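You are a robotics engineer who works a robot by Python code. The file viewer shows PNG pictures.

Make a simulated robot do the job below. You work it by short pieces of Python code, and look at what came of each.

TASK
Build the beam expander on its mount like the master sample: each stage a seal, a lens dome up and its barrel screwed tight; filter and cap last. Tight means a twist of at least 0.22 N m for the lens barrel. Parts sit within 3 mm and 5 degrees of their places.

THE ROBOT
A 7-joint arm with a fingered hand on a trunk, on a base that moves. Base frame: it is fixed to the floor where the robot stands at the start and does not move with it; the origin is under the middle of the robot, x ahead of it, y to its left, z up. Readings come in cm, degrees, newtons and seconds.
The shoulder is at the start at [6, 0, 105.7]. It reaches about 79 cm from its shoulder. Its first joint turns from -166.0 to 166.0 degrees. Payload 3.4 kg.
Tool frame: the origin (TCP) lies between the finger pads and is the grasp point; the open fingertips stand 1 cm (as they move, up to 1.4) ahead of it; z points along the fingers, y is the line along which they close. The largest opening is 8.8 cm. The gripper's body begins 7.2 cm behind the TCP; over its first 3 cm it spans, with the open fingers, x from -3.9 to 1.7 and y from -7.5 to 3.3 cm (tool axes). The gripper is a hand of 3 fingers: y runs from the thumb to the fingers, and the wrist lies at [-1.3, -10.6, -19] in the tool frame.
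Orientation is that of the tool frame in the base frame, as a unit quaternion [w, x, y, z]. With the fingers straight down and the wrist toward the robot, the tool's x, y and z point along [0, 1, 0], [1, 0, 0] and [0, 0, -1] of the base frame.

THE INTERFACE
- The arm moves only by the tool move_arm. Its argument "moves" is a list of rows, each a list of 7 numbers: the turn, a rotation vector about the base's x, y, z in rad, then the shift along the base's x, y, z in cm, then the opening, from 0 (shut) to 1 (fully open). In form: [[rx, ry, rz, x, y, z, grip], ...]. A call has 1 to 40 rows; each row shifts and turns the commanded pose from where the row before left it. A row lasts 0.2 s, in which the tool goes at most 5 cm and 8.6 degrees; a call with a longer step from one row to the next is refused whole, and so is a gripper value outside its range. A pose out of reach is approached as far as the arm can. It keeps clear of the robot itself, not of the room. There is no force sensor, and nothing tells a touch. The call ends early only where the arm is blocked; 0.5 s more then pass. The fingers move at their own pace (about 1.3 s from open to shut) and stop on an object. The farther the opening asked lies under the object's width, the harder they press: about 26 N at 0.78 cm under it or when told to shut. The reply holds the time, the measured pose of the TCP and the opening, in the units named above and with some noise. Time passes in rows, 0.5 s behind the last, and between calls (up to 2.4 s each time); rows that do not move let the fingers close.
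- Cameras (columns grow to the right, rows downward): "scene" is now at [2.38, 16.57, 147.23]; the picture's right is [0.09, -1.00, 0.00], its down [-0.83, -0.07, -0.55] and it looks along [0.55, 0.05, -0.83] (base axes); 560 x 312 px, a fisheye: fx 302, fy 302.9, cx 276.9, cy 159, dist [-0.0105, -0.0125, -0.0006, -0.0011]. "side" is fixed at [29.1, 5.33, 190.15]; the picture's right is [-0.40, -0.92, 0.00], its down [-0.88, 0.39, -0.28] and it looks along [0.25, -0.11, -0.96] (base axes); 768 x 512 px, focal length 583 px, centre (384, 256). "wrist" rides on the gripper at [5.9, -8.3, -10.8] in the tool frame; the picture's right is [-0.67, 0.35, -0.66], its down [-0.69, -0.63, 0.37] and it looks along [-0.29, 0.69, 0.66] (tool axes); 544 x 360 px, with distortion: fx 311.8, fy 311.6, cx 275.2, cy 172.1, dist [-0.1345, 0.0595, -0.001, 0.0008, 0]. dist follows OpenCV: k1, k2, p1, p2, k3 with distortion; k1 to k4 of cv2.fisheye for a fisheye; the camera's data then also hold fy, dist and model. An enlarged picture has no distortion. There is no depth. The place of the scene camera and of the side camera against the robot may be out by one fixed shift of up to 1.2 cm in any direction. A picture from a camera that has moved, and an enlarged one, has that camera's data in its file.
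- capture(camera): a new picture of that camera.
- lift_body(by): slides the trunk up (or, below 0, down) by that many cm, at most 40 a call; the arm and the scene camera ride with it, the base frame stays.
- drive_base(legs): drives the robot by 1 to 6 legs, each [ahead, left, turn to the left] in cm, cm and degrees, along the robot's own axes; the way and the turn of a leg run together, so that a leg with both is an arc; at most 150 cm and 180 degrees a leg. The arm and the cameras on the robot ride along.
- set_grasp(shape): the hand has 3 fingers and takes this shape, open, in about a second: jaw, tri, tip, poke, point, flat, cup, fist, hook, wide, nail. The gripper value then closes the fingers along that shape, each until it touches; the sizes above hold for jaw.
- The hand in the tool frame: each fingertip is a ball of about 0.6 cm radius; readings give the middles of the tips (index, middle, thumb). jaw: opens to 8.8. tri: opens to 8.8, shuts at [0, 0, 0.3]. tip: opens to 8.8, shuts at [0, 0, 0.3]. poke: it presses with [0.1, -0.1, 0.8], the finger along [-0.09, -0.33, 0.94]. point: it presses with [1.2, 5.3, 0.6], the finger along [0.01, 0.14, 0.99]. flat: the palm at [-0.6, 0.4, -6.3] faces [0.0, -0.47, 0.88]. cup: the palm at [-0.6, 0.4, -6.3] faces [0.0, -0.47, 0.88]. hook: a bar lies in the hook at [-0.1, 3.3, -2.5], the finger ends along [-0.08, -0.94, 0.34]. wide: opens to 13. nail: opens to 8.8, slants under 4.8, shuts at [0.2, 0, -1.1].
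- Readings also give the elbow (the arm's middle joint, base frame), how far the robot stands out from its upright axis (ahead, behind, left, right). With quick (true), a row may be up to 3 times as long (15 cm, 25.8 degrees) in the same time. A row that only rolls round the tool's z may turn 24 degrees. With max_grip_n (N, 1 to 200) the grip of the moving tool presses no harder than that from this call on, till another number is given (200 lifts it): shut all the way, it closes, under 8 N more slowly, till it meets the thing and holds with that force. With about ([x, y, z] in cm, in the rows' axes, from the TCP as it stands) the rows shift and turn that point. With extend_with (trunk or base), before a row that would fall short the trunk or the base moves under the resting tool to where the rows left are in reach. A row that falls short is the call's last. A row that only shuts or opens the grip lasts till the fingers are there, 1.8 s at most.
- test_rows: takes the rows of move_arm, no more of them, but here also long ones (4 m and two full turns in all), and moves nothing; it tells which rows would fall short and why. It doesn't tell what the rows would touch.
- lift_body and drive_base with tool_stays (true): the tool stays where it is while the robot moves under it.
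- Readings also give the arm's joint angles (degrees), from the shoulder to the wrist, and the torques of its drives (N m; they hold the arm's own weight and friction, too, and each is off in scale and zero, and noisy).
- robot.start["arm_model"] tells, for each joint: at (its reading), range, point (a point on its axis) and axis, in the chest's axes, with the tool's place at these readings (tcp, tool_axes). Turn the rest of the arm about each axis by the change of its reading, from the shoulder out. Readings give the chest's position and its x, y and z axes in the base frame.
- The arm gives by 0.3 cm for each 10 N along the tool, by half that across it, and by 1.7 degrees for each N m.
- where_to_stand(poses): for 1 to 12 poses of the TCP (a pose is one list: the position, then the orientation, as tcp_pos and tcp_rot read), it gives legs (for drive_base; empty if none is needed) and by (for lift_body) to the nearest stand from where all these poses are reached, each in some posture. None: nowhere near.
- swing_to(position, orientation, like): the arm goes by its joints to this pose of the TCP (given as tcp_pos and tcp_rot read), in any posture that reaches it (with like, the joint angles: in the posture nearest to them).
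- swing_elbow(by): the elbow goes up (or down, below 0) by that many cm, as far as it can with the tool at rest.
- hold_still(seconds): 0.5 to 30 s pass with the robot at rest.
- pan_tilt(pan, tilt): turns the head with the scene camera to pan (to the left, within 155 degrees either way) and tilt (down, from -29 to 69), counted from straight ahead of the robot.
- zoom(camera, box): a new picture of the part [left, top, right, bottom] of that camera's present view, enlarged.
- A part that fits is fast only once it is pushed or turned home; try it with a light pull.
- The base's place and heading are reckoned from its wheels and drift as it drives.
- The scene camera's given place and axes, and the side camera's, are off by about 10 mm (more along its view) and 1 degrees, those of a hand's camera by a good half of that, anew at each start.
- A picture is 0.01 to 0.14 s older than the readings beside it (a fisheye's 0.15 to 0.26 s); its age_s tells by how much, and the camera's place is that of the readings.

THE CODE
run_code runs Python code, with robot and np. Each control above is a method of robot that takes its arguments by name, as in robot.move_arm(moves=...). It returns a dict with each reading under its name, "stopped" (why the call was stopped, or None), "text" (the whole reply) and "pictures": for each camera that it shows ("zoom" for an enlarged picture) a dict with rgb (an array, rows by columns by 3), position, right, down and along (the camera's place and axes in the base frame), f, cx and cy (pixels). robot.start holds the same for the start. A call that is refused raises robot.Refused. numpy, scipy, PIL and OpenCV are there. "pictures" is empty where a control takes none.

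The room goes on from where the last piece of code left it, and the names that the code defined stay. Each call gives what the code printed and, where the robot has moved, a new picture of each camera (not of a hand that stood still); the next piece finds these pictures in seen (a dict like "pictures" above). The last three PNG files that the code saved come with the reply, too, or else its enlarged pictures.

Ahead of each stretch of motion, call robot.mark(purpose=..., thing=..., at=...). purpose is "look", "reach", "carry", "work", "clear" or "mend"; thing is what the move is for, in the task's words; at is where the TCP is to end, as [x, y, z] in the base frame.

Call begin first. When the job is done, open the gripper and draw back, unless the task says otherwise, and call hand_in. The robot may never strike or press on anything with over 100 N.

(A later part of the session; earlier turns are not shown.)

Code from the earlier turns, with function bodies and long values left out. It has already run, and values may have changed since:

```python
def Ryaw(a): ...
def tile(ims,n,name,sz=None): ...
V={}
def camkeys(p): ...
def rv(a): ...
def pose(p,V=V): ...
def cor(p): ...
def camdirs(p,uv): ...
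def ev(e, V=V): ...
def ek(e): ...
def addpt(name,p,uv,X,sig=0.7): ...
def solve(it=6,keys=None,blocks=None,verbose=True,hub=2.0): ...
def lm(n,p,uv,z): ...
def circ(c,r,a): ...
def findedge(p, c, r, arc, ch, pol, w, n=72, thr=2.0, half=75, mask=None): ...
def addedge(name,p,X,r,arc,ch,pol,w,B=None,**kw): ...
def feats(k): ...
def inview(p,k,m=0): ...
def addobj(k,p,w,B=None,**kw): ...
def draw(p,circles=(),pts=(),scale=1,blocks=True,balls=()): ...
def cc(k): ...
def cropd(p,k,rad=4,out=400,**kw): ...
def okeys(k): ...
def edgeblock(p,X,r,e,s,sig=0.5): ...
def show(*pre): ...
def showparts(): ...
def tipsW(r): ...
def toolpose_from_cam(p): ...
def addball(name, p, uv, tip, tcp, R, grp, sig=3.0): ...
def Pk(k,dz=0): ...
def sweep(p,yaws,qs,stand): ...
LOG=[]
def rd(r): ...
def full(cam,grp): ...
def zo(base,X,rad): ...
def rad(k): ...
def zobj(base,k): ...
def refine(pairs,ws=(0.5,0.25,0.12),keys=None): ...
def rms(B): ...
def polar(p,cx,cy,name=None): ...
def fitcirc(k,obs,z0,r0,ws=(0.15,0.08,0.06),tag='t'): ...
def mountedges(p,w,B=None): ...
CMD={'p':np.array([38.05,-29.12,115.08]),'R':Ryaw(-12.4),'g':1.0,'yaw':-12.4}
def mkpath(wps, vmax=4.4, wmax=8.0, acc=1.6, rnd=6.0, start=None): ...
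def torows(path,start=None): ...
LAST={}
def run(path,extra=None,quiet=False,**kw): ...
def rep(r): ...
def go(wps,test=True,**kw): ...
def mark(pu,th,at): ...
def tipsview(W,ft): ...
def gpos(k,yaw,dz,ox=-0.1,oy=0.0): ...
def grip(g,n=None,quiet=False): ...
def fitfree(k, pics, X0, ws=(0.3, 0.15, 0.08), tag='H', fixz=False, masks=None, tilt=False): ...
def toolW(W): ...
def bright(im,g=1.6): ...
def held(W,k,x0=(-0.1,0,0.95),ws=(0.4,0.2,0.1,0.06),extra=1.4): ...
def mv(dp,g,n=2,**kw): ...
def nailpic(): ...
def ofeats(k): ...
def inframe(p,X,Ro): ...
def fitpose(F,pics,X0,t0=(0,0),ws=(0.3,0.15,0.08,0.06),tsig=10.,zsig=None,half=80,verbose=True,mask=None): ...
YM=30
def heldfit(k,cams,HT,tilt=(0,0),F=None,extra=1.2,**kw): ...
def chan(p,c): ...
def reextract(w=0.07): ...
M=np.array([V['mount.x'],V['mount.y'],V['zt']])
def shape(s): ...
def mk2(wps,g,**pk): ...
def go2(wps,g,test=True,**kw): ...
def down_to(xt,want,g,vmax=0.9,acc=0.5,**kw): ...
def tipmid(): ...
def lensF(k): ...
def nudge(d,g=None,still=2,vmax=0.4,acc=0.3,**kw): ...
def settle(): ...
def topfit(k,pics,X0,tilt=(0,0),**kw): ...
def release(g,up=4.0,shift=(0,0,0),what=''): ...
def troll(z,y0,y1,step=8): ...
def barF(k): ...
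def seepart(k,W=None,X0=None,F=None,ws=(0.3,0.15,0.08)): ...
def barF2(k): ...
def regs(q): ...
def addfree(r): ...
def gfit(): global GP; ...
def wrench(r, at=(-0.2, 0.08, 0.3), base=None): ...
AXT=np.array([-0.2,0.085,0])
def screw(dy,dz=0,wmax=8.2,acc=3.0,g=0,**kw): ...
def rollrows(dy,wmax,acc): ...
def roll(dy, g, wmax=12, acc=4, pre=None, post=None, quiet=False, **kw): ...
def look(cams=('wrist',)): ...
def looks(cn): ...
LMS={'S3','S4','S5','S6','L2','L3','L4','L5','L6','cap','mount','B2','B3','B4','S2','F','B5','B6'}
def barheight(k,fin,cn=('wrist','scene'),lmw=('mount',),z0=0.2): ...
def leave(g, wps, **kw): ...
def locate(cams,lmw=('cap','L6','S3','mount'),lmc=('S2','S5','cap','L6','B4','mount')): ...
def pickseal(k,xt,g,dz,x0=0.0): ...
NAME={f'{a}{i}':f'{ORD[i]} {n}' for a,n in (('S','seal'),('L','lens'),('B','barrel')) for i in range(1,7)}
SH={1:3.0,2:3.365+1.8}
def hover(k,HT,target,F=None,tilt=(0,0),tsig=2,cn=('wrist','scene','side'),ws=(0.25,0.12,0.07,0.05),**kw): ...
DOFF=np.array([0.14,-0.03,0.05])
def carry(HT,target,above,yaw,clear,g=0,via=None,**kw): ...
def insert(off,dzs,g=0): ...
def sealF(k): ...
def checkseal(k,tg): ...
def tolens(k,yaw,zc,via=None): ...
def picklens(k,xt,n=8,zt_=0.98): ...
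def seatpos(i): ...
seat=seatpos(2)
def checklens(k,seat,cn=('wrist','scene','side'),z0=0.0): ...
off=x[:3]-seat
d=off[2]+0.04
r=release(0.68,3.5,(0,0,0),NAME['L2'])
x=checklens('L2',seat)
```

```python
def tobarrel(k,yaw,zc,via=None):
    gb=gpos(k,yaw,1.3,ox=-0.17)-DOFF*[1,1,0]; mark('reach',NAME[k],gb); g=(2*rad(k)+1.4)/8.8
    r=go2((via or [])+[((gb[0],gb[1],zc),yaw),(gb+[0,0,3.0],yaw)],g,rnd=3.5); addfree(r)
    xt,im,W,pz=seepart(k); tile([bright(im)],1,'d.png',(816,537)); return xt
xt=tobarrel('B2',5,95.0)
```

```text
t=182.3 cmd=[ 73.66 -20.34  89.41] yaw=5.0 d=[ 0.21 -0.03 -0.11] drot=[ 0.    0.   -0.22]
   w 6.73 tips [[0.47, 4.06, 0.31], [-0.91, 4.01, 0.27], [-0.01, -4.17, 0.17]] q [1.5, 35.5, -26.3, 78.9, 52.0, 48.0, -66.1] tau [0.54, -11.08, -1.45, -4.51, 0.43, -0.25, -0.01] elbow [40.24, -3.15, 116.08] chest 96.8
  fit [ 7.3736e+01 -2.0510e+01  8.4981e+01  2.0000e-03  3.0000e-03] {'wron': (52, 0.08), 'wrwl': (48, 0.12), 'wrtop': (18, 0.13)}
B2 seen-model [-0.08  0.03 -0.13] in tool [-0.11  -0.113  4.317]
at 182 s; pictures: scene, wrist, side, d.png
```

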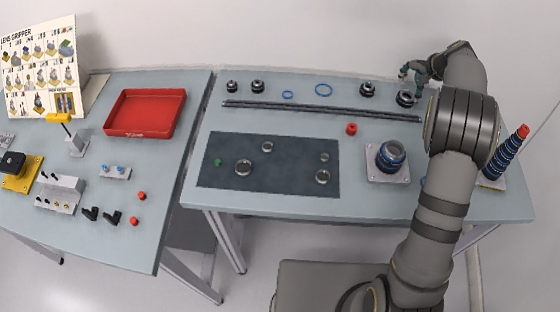

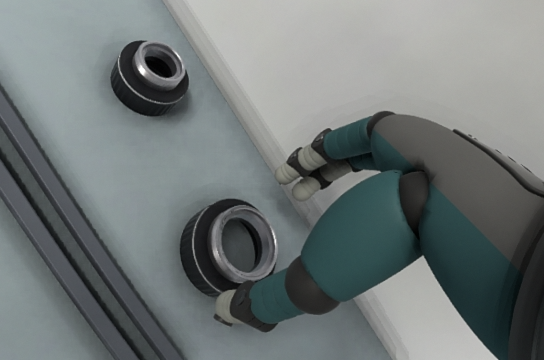

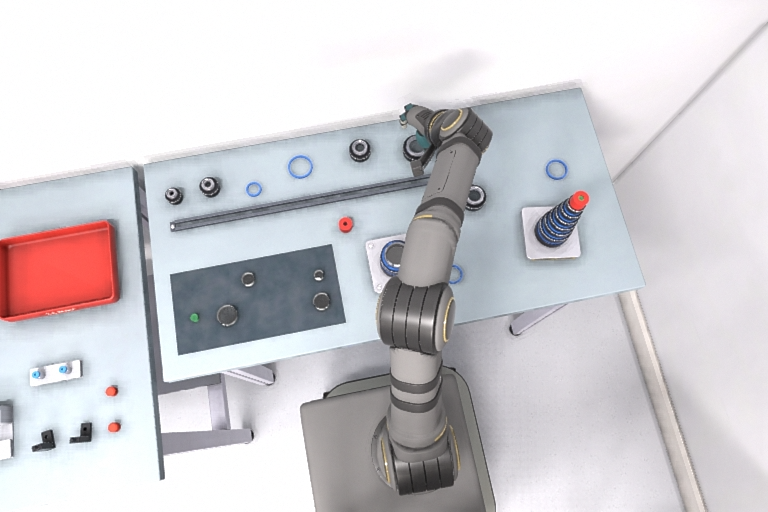

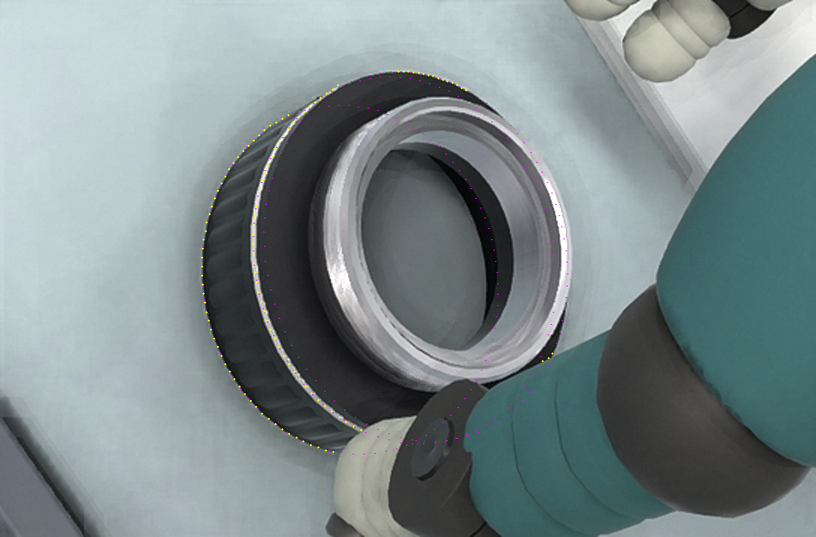

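```python
def pickbarrel(k,xt,n=12):
    r=down_to(xt,(-0.17,0,1.3),CMD['g'],vmax=1.2,acc=0.6)
    r=grip(0,n); LMS.discard(k)
    W=look(); t,R=toolW(W); ht,im,W,pz=seepart(k,W,t+R@np.array([-0.17,tipmid(),1.3])); return ht
def finpos(i): return M+[0,0,SH[i]+0.4]
YB=128
HT=pickbarrel('B2',xt); fin=finpos(2)
mark('carry',NAME['B2'],fin+[0,0,0.37]-Ryaw(YB)@HT)
r=carry(HT,fin,1.7,YB,2.2); addfree(r)
x,cams,pics=hover('B2',HT,fin,F=barF('B2'),tsig=3,cn=('wrist','scene'),lmw=('S5','mount'))
```

```text
t=183.8 cmd=[ 73.55 -20.29  86.39] yaw=5.0 d=[ 0.23 -0.11 -0.05] drot=[ 0.01 -0.16 -0.22]
   w 6.73 tips [[0.47, 4.06, 0.31], [-0.91, 4.01, 0.27], [-0.01, -4.17, 0.17]] q [2.8, 36.9, -23.9, 82.0, 54.7, 44.2, -70.4] tau [0.34, -10.81, -1.51, -4.87, 0.37, -0.09, 0.02] elbow [40.8, -3.6, 115.56] chest 96.79
t=185.2 cmd=[ 73.55 -20.29  86.39] yaw=5.0 d=[ 0.23 -0.13 -0.05] drot=[ 0.01 -0.16 -0.22]
   w 4.67 tips [[0.6, 2.94, 0.28], [-0.91, 2.91, 0.31], [0.05, -3.02, 0.29]] q [2.8, 36.9, -23.9, 82.0, 54.7, 44.2, -70.4] tau [0.07, -11.24, -1.5, -4.6, 0.44, -0.18, 0.01] elbow [40.8, -3.6, 115.56] chest 96.79
  fit [ 7.3897e+01 -2.0525e+01  8.5051e+01  2.0000e-03  3.0000e-03] {'wron': (40, 0.09), 'wrwl': (39, 0.11), 'wrtop': (15, 0.17)}
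B2 seen-model [0.07 0.03 0.01] in tool [-0.145  0.064  1.285]
t=189.8 cmd=[54.38 -7.98 93.61] yaw=128.0 d=[ 0.31  0.06 -0.12] drot=[-0.07  0.22  0.07]
   w 4.47 tips [[0.6, 2.94, 0.28], [-0.91, 2.91, 0.31], [0.02, -3.0, 0.18]] q [4.6, 20.9, -10.1, 89.6, 18.5, 104.1, -156.5] tau [-0.09, -8.52, -0.53, -4.67, 0.22, 0.42, 0.07] elbow [35.32, -1.76, 119.75] chest 96.75
t=190.3 cmd=[54.38 -7.98 93.61] yaw=128.0 d=[ 0.31  0.06 -0.11] drot=[-0.07  0.22  0.07]
   w 4.47 tips [[0.6, 2.94, 0.28], [-0.91, 2.91, 0.31], [0.02, -3.0, 0.18]] q [4.6, 20.9, -10.1, 89.5, 18.5, 104.1, -156.5] tau [0.12, -8.96, -0.5, -4.38, 0.17, 0.46, 0.04] elbow [35.32, -1.76, 119.75] chest 96.75
  wrist ['S5', 'mount'] 5 corr [-0.01, 0.02, 0.0, 0.05, 0.03, 0.14]
  scene ['B4', 'L6', 'S5', 'cap', 'mount'] 12 corr [-0.02, 0.01, 0.0, -0.01, -0.01, -0.01]
  fit [54.7   -8.087 92.257 -0.75   0.434] {'wron': (32, 0.56), 'wrwl': (36, 0.12), 'wrtop': (16, 0.09), 'scon': (32, 0.28), 'scwl': (31, 0.09), 'sctop': (27, 0.21)}
offset [ 0.108 -0.219  1.583] tilt [-0.75  0.43] in tool [-0.091 -0.014  1.241]
at 190 s; pictures: scene, wrist, side, d.png
```

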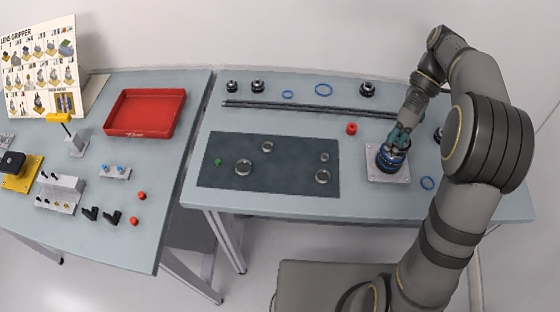

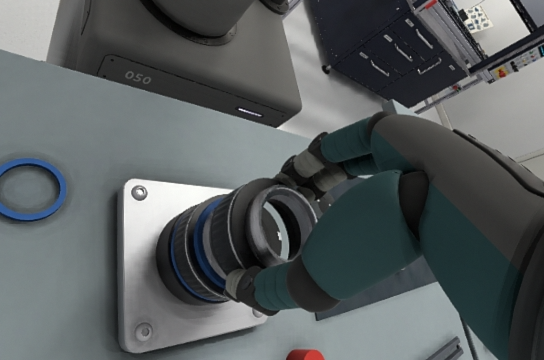

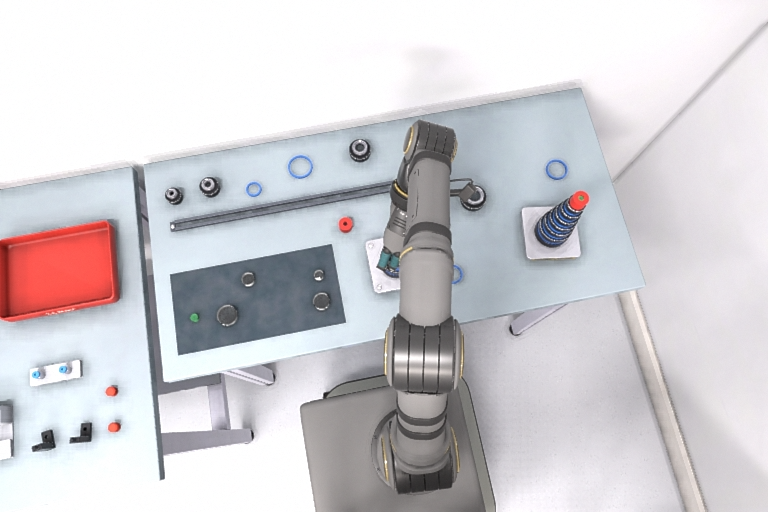

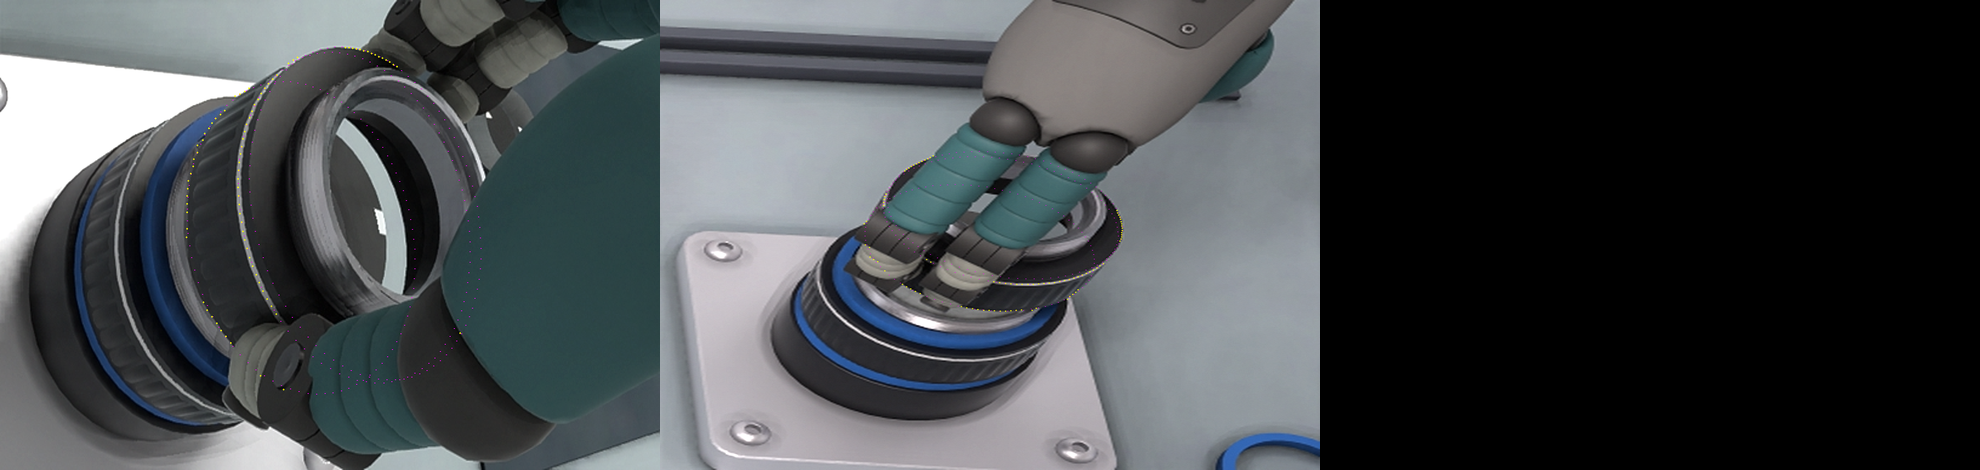

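```python
def setbarrel(k,x,fin,HT):
    off=x[:3]-fin; d=off[2]-0.08
    r=insert(off,[-0.07*d,-0.25*d,-0.5*d,-0.72*d,-0.88*d,-d]); wrench(r); settle()
    x,cams,pics=hover(k,HT,fin,F=barF2(k),tsig=3,cn=('wrist','scene'),lmw=('S5','mount'),ws=(0.2,0.1,0.05))
    t,R=toolW(cams[0]); return x,R.T@(x[:3]-t)
x,ht=setbarrel('B2',x,fin,[-0.1,-0.01,1.2])
```

```text
t=191.7 cmd=[54.27 -7.76 92.11] yaw=128.0 d=[ 0.14 -0.12  0.1 ] drot=[-0.07  0.22  0.07]
   w 4.47 tips [[0.44, 2.8, 0.25], [-0.91, 2.78, 0.29], [0.02, -3.0, 0.18]] q [4.5, 21.1, -9.8, 91.7, 18.5, 101.8, -157.0] tau [0.05, -7.27, -0.43, -3.02, 0.02, 0.25, 0.02] elbow [35.44, -1.76, 119.96] chest 96.76
   force [0.6 1.1 4.2] moment [-0.02 -0.01 -0.03] sd 0.04
t=192.2 cmd=[54.27 -7.76 92.11] yaw=128.0 d=[ 0.13 -0.11  0.1 ] drot=[-0.07  0.22  0.07]
   w 4.47 tips [[0.44, 2.8, 0.25], [-0.91, 2.78, 0.29], [0.02, -3.0, 0.18]] q [4.5, 21.1, -9.8, 91.6, 18.5, 101.8, -157.0] tau [0.16, -7.75, -0.5, -3.3, -0.01, 0.35, 0.06] elbow [35.44, -1.76, 119.96] chest 96.75
  wrist ['S5', 'mount'] 5 corr [0.09, 0.05, 0.01, 0.08, -0.05, -0.0]
  scene ['B4', 'L6', 'S5', 'cap', 'mount'] 12 corr [-0.02, 0.01, -0.0, -0.0, -0.0, -0.01]
  fit [ 5.4591e+01 -7.8610e+00  9.1038e+01  8.5000e-02 -1.2700e-01] {'wrwl': (34, 0.09), 'wrtop': (16, 0.15), 'scwl': (31, 0.12), 'sctop': (27, 0.24)}
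offset [-0.     0.006  0.364] tilt [ 0.09 -0.13] in tool [-0.148 -0.048  1.188]
at 192 s; pictures: scene, wrist, side, d.png
```

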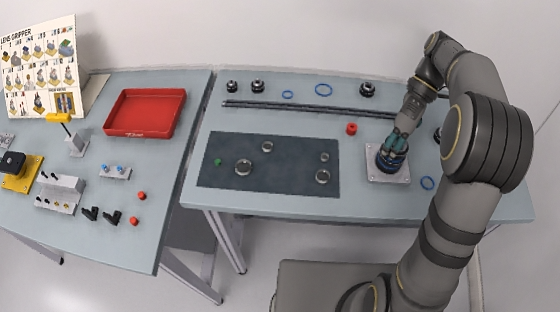

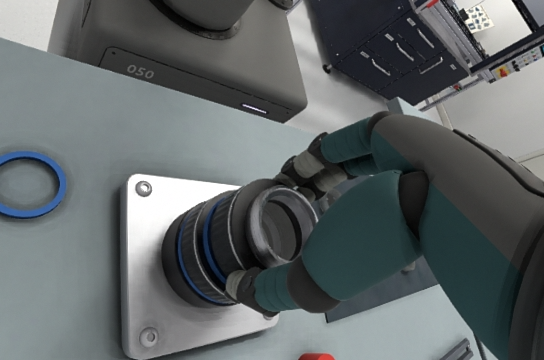

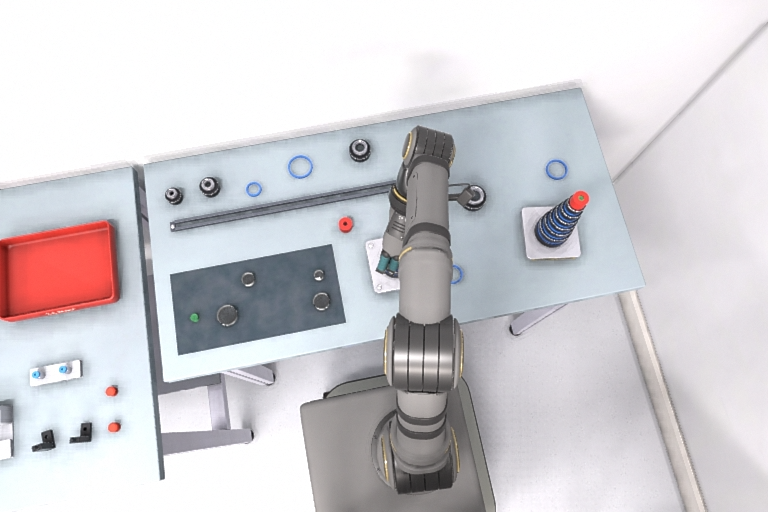

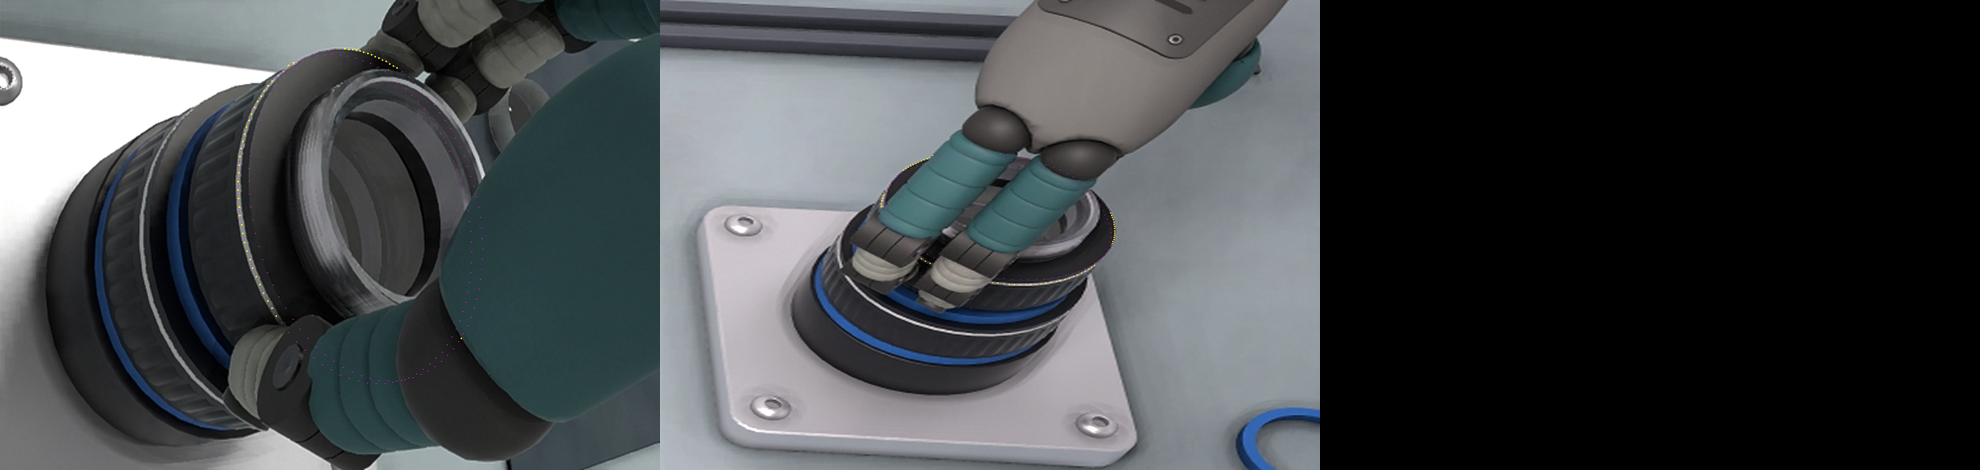

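```python
def recenter(ht):
    AXT[:2]=ht[:2]; ax=CMD['p']+Ryaw(CMD['yaw'])@AXT; d=(M-[0.15,-0.06,0]-ax)*[1,1,0]; print('axis shift',d.round(2)); return d
def roll(dy,g,wmax=12,acc=4,pre=None,shift=None,quiet=False,**kw):
    ab=Ryaw(CMD['yaw'])@AXT; ax=CMD['p']+ab
    rows=[[0,0,float(np.radians(d)),0,0,0,float(g)] for d in rollrows(dy,wmax,acc)]
    if shift is not None:
        k=[i for i,r_ in enumerate(rows) if abs(r_[2])<np.radians(8.4)][:2]
        for i in k: rows[i][3:6]=[float(a)/len(k) for a in shift]
        ax=ax+shift
    if pre is not None: rows=[[0,0,0,0,0,0,float(pre)]]+rows
    tt=robot.test_rows(moves=rows,about=[float(a) for a in ab])['text']
    if not tt.startswith('every row'): print(tt); raise RuntimeError
    r=robot.move_arm(moves=rows,about=[float(a) for a in ab],**kw)
    y=CMD['yaw']+dy; CMD.update(yaw=y,R=Ryaw(y),p=ax-Ryaw(y)@AXT,g=g); LAST['r']=r
    LOG.append({**{k:v for k,v in r.items() if k!='pictures'},'cmd':np.r_[CMD['p'],CMD['yaw'],CMD['g']]})
    if r['stopped']: print('STOPPED',r['text']); raise RuntimeError
    if not quiet: rep(r)
    return r
TURN={}
def stroke(k,fin,y1,n=10,first=False,y0=None,shift=None,look_=True):
    go_=(2*rad(k)+1.5)/8.8
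    if not first:
        r=roll(y0-CMD['yaw'],go_,wmax=17,acc=5,pre=go_,quiet=True); addfree(r); print('  back q',r['joint angles'])
    dy=y1-CMD['yaw']
    r=roll(dy,0,wmax=12,acc=4,pre=None if first else 0,shift=shift,**({} if first else {'max_grip_n':n})); w=wrench(r); TURN[k]=TURN.get(k,0)-dy; print('turned',TURN[k])
    if look_:
        h,cams,pics=barheight(k,fin,cn=('wrist',),lmw=('S5','B3','cap','L6','mount'),z0=max(-0.03,0.365-TURN[k]/3600)); return w,h[0]
    return w,None
mark('work',NAME['B2'],CMD['p'])
w,h=stroke('B2',fin,-185,first=True,shift=recenter(ht))
if h<0.31: w,h=stroke('B2',fin,-185,y0=128)
```

```text
axis shift [ 0.03 -0.1  -0.  ]
t=198.5 cmd=[54.38 -7.95 92.11] yaw=-185.0 d=[ 0.16  0.03 -0.1 ] drot=[ 0.08  0.08 -0.11]
   w 4.47 tips [[0.44, 2.8, 0.25], [-0.91, 2.78, 0.29], [-0.07, -3.09, 0.27]] q [128.0, -56.5, 93.7, 90.4, 29.7, 113.0, 131.4] tau [1.35, 7.86, -5.36, -2.37, -0.64, -0.29, 0.17] elbow [42.71, 13.81, 110.79] chest 96.76
   force [3.3 0.1 1.6] moment [-0.07  0.01  0.02] sd 0.04
turned 313.0
  wrist ['S5', 'mount'] 5 corr [-0.1, 0.02, -0.05, 0.04, -0.01, 0.09]
   wrist height above final 0.274 {'H:wl@557': 0.14}
  back q [-6.7, 22.6, -24.1, 91.6, 22.1, 103.1, -160.8]
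t=212.6 cmd=[54.38 -7.95 92.11] yaw=-185.0 d=[ 0.12  0.02 -0.21] drot=[-0.23  0.25 -0.03]
   w 4.55 tips [[0.56, 2.75, 0.28], [-0.9, 2.95, 0.36], [0.12, -2.98, 0.31]] q [128.4, -52.8, 97.3, 90.3, 26.9, 111.4, 134.7] tau [0.27, 9.04, -6.34, -3.56, -0.75, 0.42, 0.08] elbow [42.16, 12.98, 111.99] chest 96.73
   force [ 1.1 -0.3 -5. ] moment [-0.01  0.   -0.04] sd 0.04
turned 626.0
  wrist ['S5'] 4 corr [-0.08, 0.01, -0.03, 0.02, 0.0, -0.02]
   wrist height above final 0.191 {'H:wl@561': 0.13}
at 213 s; pictures: scene, wrist, side, d.png
```

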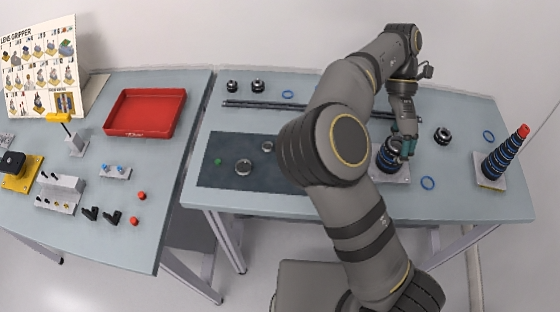

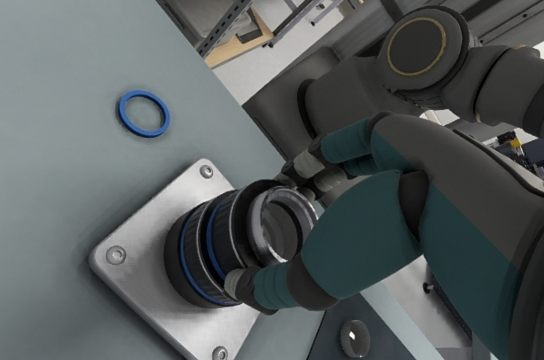

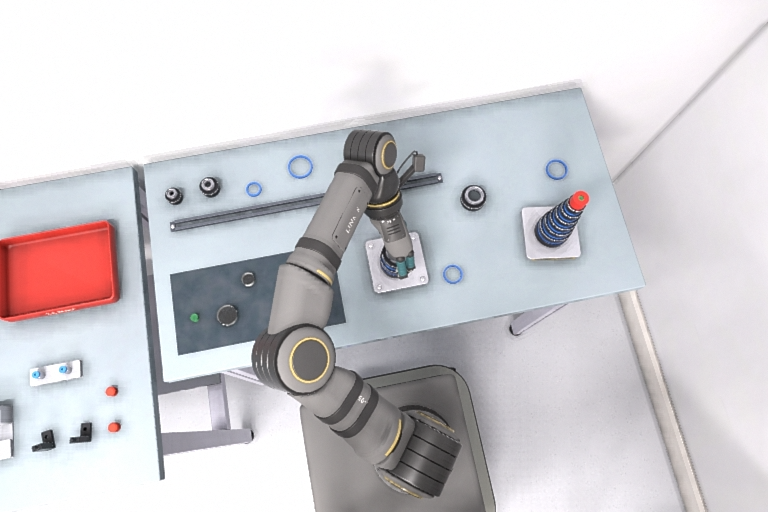

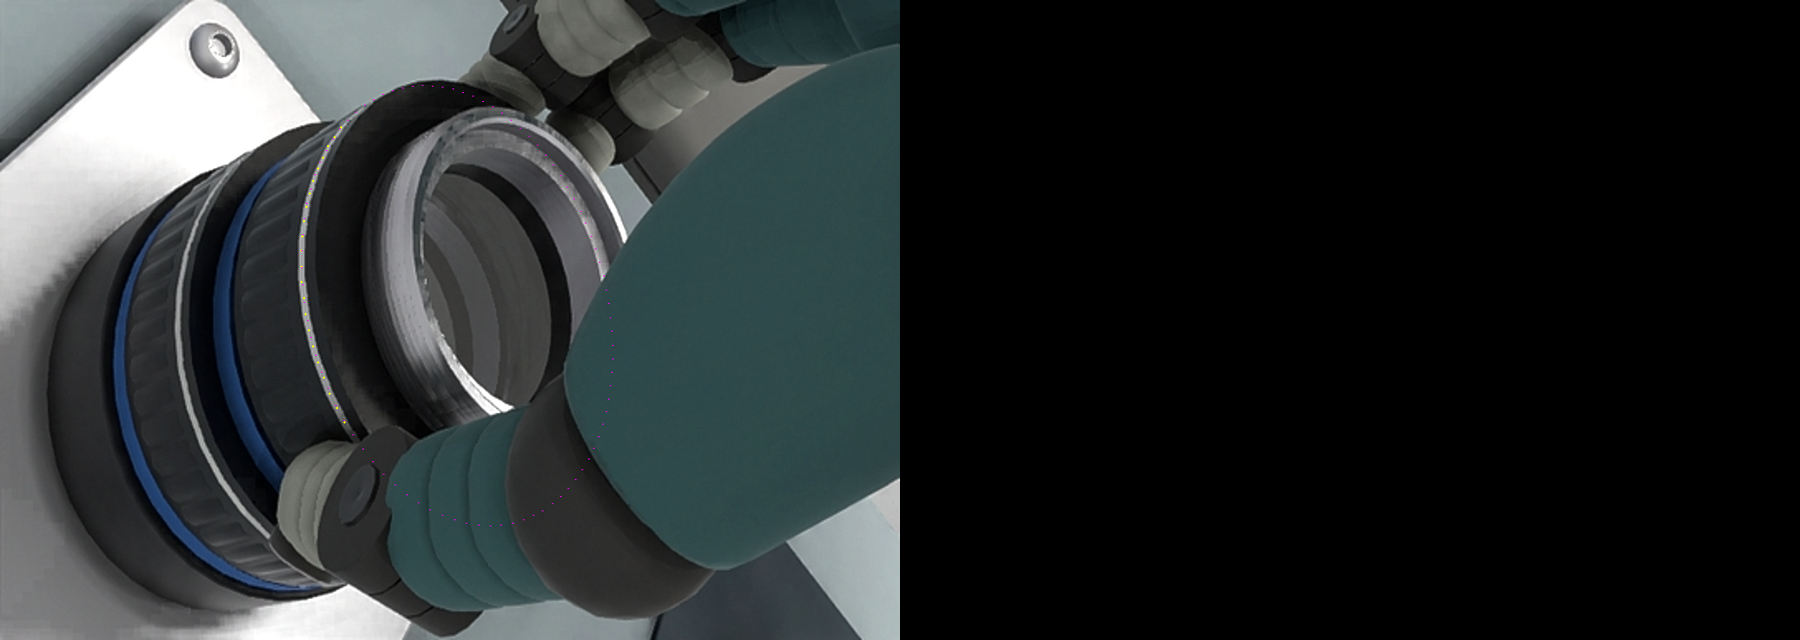

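```python
def tighten(k,fin,n,y0,target=1405,lim=0.34,step=15,maxsteps=5):
    w,_=stroke(k,fin,y0-(target-TURN[k]),n=n,y0=y0,look_=False)
    for i in range(maxsteps):
        if w[5]>lim: break
        r=roll(-step,0,wmax=6,acc=3,quiet=True); w=wrench(r); TURN[k]+=step; print('   tau7',r['joint torques'][6],'turned',TURN[k])
    h,cams,pics=barheight(k,fin,lmw=('S5','B3','cap','L6','S3','S6','mount'),z0=-0.03); return w,h
w,h=stroke('B2',fin,-185,y0=128)
if w[5]<0.15: w,h=stroke('B2',fin,-185,y0=128)
gfit()
if w[5]<0.15: w,h=tighten('B2',fin,16,120)
```

```text
back q [-12.9, 23.7, -32.3, 91.7, 24.2, 103.9, -163.2]
t=226.6 cmd=[54.38 -7.95 92.11] yaw=-185.0 d=[ 0.22  0.   -0.23] drot=[-0.15  0.33  0.06]
   w 4.48 tips [[0.48, 2.76, 0.35], [-0.94, 2.9, 0.35], [-0.02, -3.03, 0.2]] q [129.1, -49.4, 100.7, 90.4, 24.4, 110.0, 137.6] tau [0.05, 7.95, -4.95, -3.6, -0.07, 0.68, 0.06] elbow [41.55, 12.15, 113.39] chest 96.72
   force [-1.3 -0.5 -2.1] moment [-0.04 -0.01  0.08] sd 0.04
turned 939.0
  wrist ['S5', 'mount'] 5 corr [-0.1, -0.04, -0.04, -0.02, -0.01, 0.12]
   wrist height above final 0.114 {'H:wl@565': 0.11}
  back q [-16.1, 24.6, -36.2, 91.9, 25.4, 104.3, -164.3]
t=240.3 cmd=[54.38 -7.95 92.11] yaw=-185.0 d=[ 0.12 -0.18 -0.15] drot=[ 0.01  0.16 -0.11]
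   w 4.53 tips [[0.61, 2.79, 0.23], [-1.02, 2.9, 0.35], [-0.12, -3.13, 0.33]] q [130.2, -46.2, 104.0, 90.3, 22.1, 109.1, 140.2] tau [0.0, 7.96, -4.98, -3.51, -0.36, 0.39, 0.09] elbow [40.81, 11.62, 114.18] chest 96.69
   force [ 0.4 -0.2 -1.6] moment [-0.02  0.01  0.02] sd 0.04
turned 1252.0
  wrist ['S5', 'mount'] 5 corr [-0.0, 0.01, 0.01, 0.01, -0.03, 0.02]
   wrist height above final 0.029 {'H:wl@569': 0.12}
gravity fit rms [0.2457 0.324  0.1326 0.198  0.0407 0.0627 0.0288] 39
  back q [-18.9, 24.5, -41.8, 93.7, 30.1, 103.3, -160.3]
t=251.4 cmd=[54.56 -7.71 92.11] yaw=-33.0 d=[ 0.24  0.09 -0.28] drot=[-0.15 -0.21  0.13]
   w 4.35 tips [[0.65, 2.76, 0.33], [-0.82, 2.89, 0.33], [-0.05, -3.03, 0.27]] q [21.8, -23.9, 16.9, 140.0, -6.3, 27.2, 21.1] tau [2.22, -3.16, -2.63, -5.33, -0.64, -0.15, 0.07] elbow [17.58, 7.35, 121.89] chest 96.59
   force [-5.9 -0.8 -3.3] moment [-0.01 -0.01  0.24] sd 0.05
turned 1405.0
   force [-5.3 -1.1 -3. ] moment [ 0.01 -0.01  0.24] sd 0.04
   tau7 0.08 turned 1420.0
   force [-4.4  0.3 -2.5] moment [-0.   -0.01  0.28] sd 0.04
   tau7 0.15 turned 1435.0
   force [-3.8 -0.9 -3. ] moment [-0.04 -0.01  0.38] sd 0.04
   tau7 0.24 turned 1450.0
  wrist ['B3', 'mount'] 3 corr [-0.05, 0.09, 0.08, -0.11, 0.05, -0.05]
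  scene ['cap'] 2 corr [-0.0, 0.01, 0.0, 0.02, 0.01, 0.01]
   wrist height above final -0.032 {'H:wl@579': 0.07}
   scene height above final -0.03 {}
at 255 s; pictures: scene, wrist, side, d.png
```

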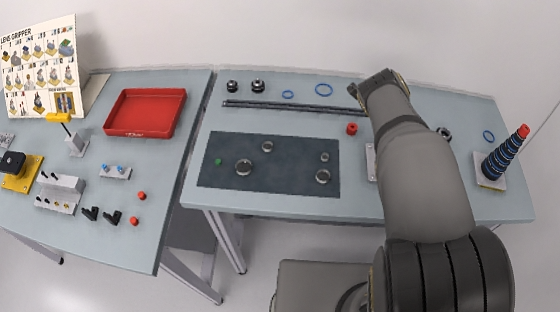

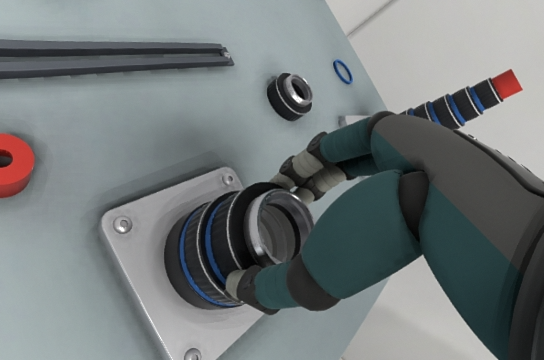

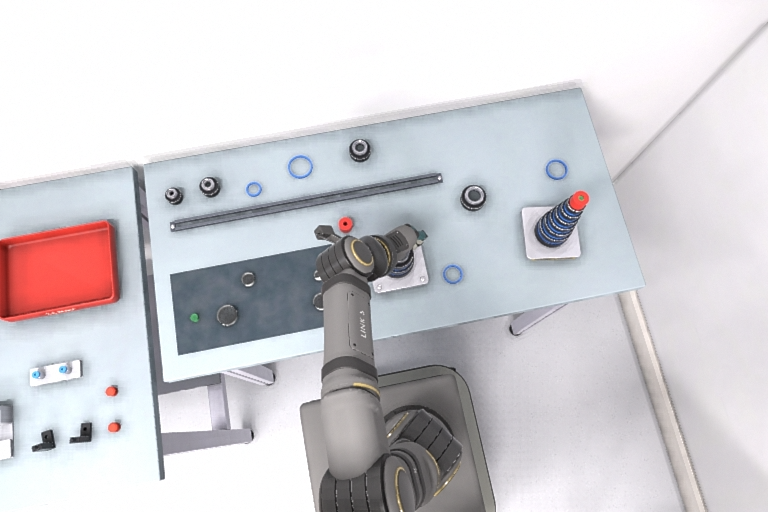

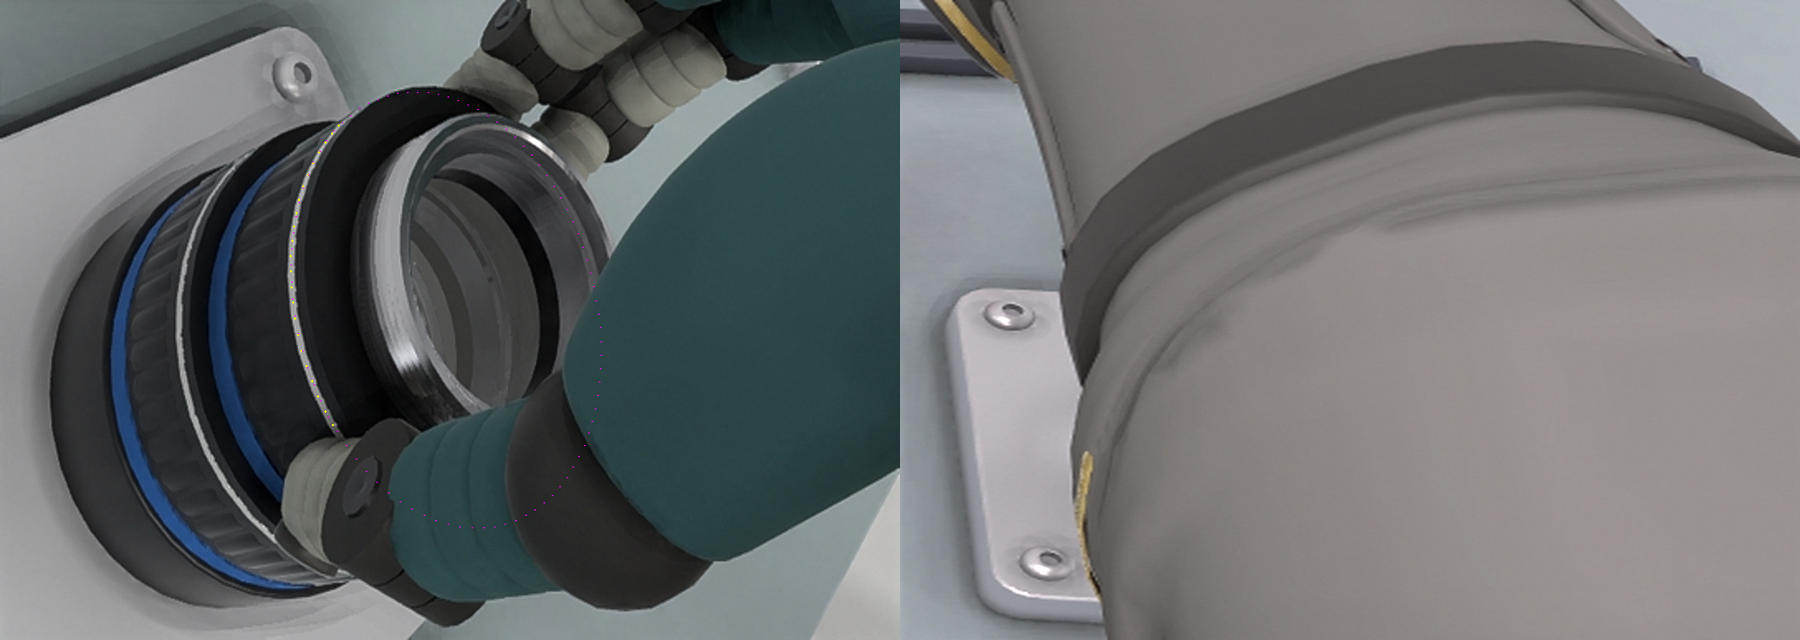

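```python
import inspect
SH[3]=SH[2]+0.4-0.032+1.8
def toseal(k,yaw,zc,gopen,what,via=None):
    mark('clear',what,[CMD['p'][0],CMD['p'][1],zc]); grip(gopen,quiet=True)
    gs=gpos(k,yaw,-0.45,ox=0.02,oy=-0.06)-DOFF*[1,1,0]; mark('reach',NAME[k],gs)
    r=go2([((CMD['p'][0],CMD['p'][1],zc),CMD['yaw'])]+(via or [])+[((gs[0],gs[1],zc-2),yaw),(gs+[0,0,3.2],yaw)],gopen,rnd=3); addfree(r)
    shape('nail'); xt,im,W,pz=seepart(k); tile([bright(im)],1,'d.png',(816,537)); return xt
xt=toseal('S3',30,98.0,(2*rad('B2')+1.5)/8.8,NAME['B2'])
```

```text
t=260.9 cmd=[79.45  1.44 87.86] yaw=30.0 d=[ 0.12 -0.17 -0.16] drot=[-0.2   0.11  0.1 ]
   w 7.12 tips [[0.47, 3.97, 0.35], [-0.93, 3.99, 0.34], [-0.01, -4.09, 0.26]] q [29.9, 47.9, 53.5, 76.7, -21.4, 39.8, -27.8] tau [-0.31, -10.32, 3.42, -4.13, 0.13, -0.35, 0.06] elbow [40.5, -9.2, 112.52] chest 96.67
  fit [ 7.9535e+01  1.3510e+00  8.5127e+01 -1.0000e-03 -4.0000e-03] {'wrof': (60, 0.25), 'wron': (60, 0.48), 'wrif': (60, 0.29), 'wrin': (60, 0.32)}
S3 seen-model [ 0.   -0.04  0.02] in tool [0.073 0.061 2.665]
at 263 s; pictures: scene, wrist, side, d.png
```

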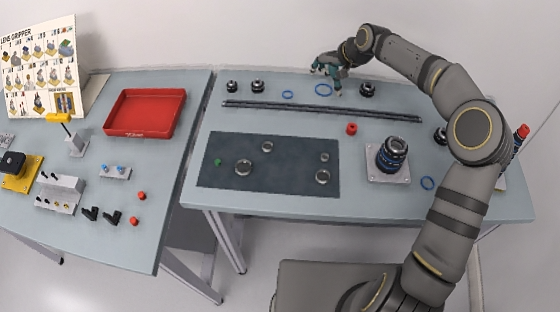

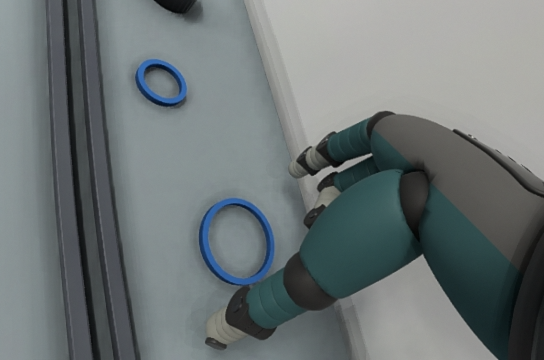

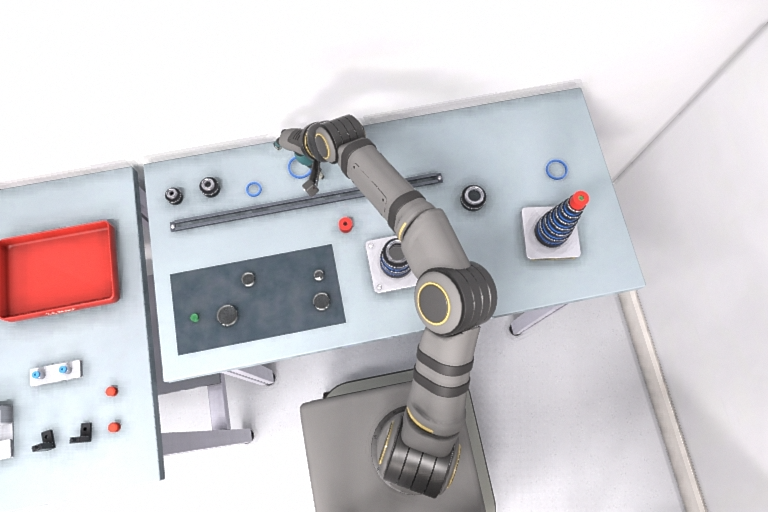

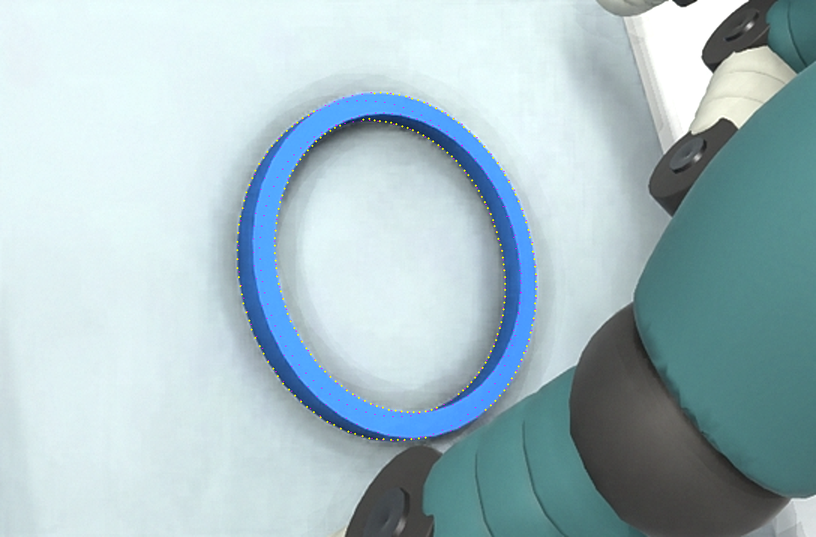

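```python
k='S3'; LMS.discard(k)
HT,tl=pickseal(k,xt,0.57,-0.5)
```

```text
t=266.7 cmd=[79.52  1.56 84.69] yaw=30.0 d=[ 0.02 -0.14  0.09] drot=[-0.2   0.11 -0.  ]
   w 4.93 tips [[0.05, 2.8, -1.0], [-0.73, -0.31, -4.0], [0.0, -2.98, -1.01]] q [28.9, 50.2, 51.5, 78.3, -22.4, 35.9, -27.9] tau [0.48, -8.94, 2.55, -2.9, 0.0, -0.22, -0.02] elbow [41.25, -9.66, 111.66] chest 96.61
t=267.5 cmd=[79.52  1.56 84.69] yaw=30.0 d=[ 0.14 -0.06 -0.1 ] drot=[-0.1   0.06 -0.  ]
   w 4.11 tips [[-0.02, 2.6, -1.07], [-0.72, -0.31, -4.1], [0.06, -2.7, -1.11]] q [29.1, 50.3, 51.6, 78.4, -22.4, 35.7, -28.0] tau [-0.08, -10.41, 2.9, -3.37, 0.08, -0.15, 0.02] elbow [41.22, -9.77, 112.21] chest 96.61
   force [-0.1 -0.7  1.8] moment [ 0.01 -0.    0.  ] sd 0.05
t=268.8 cmd=[79.52  1.56 86.29] yaw=30.0 d=[ 0.15 -0.17 -0.17] drot=[-0.2   0.11 -0.  ]
   w 4.05 tips [[0.11, 2.57, -1.15], [-0.69, -0.38, -4.72], [0.02, -2.64, -1.11]] q [29.2, 49.0, 52.2, 77.5, -21.7, 37.7, -27.8] tau [0.07, -11.35, 3.65, -4.31, 0.24, -0.32, 0.05] elbow [40.7, -9.56, 112.42] chest 96.6
  fit [79.489  1.429 86.455 -6.041 -4.266] {'wrof': (54, 0.38), 'wron': (45, 0.55), 'wrif': (60, 0.42), 'wrin': (47, 0.38)}
held in tool [-0.021  0.002 -0.266] tilt [-0.7 -7.4  0. ] height 1.35
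at 269 s; pictures: scene, wrist, side, d.png
```

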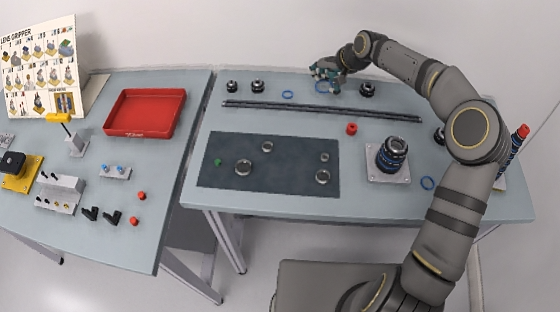

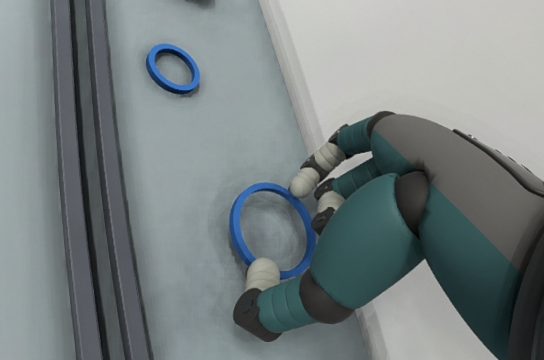

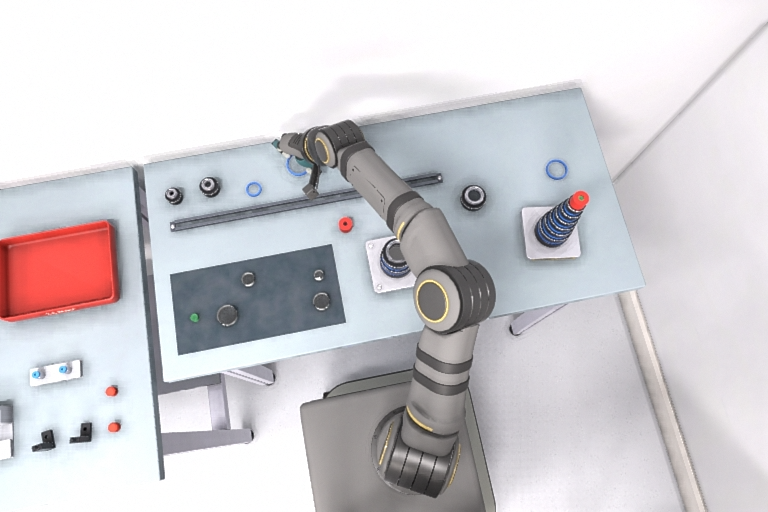

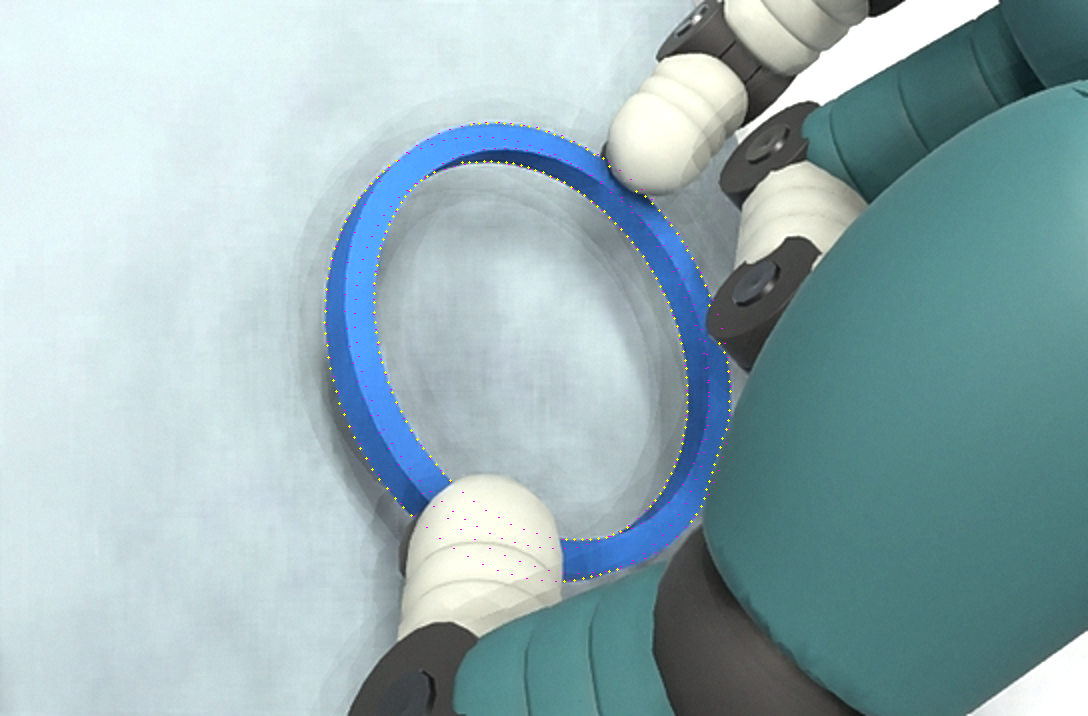

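```python
tg=M+[0,0,SH[3]]
carry(HT,tg,1.45,YM,2.2)
x,cams,pics=hover(k,HT,tg,tsig=10,tilt=(-4,-3),lmw=('cap','L6','B3','S5','mount'))
```

```text
t=271.7 cmd=[54.44 -7.82 93.58] yaw=30.0 d=[ 0.12 -0.05 -0.13] drot=[-0.1   0.06 -0.  ]
   w 4.03 tips [[0.11, 2.57, -1.15], [-0.65, -0.19, -4.78], [0.05, -2.71, -1.1]] q [121.6, 37.0, 113.8, 126.4, -6.9, 45.6, -49.0] tau [-0.14, -2.62, 2.68, -3.98, 0.29, -0.35, 0.06] elbow [15.3, -10.38, 118.34] chest 96.72
t=272.2 cmd=[54.44 -7.82 93.58] yaw=30.0 d=[ 0.13 -0.05 -0.11] drot=[-0.1   0.06 -0.  ]
   w 4.03 tips [[0.11, 2.57, -1.15], [-0.65, -0.19, -4.78], [0.05, -2.71, -1.1]] q [121.5, 37.0, 113.9, 126.4, -6.8, 45.6, -49.0] tau [0.05, -2.23, 2.86, -4.22, 0.34, -0.28, 0.02] elbow [15.56, -10.12, 118.31] chest 96.72
  wrist ['L6', 'cap', 'mount'] 6 corr [0.0, 0.02, 0.06, 0.0, -0.11, -0.01]
  scene ['B4', 'L6', 'S5', 'cap', 'mount'] 12 corr [-0.01, 0.02, 0.0, -0.0, -0.01, -0.01]
  fit [54.46  -7.87  93.776 -9.26  -4.57 ] {'wrof': (56, 0.43), 'wron': (45, 1.02), 'wrif': (60, 0.99), 'wrin': (47, 1.24), 'scof': (46, 0.58), 'scon': (54, 0.75), 'scif': (60, 0.21), 'scin': (54, 0.34), 'siof': (19, 1.01), 'sion': (36, 1.28), 'siif': (22, 0.36), 'siin': (37, 2.37)}
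offset [-0.132 -0.002  1.334] tilt [-9.26 -4.57] in tool [ 0.073 -0.008 -0.253]
at 272 s; pictures: scene, wrist, side, d.png
```

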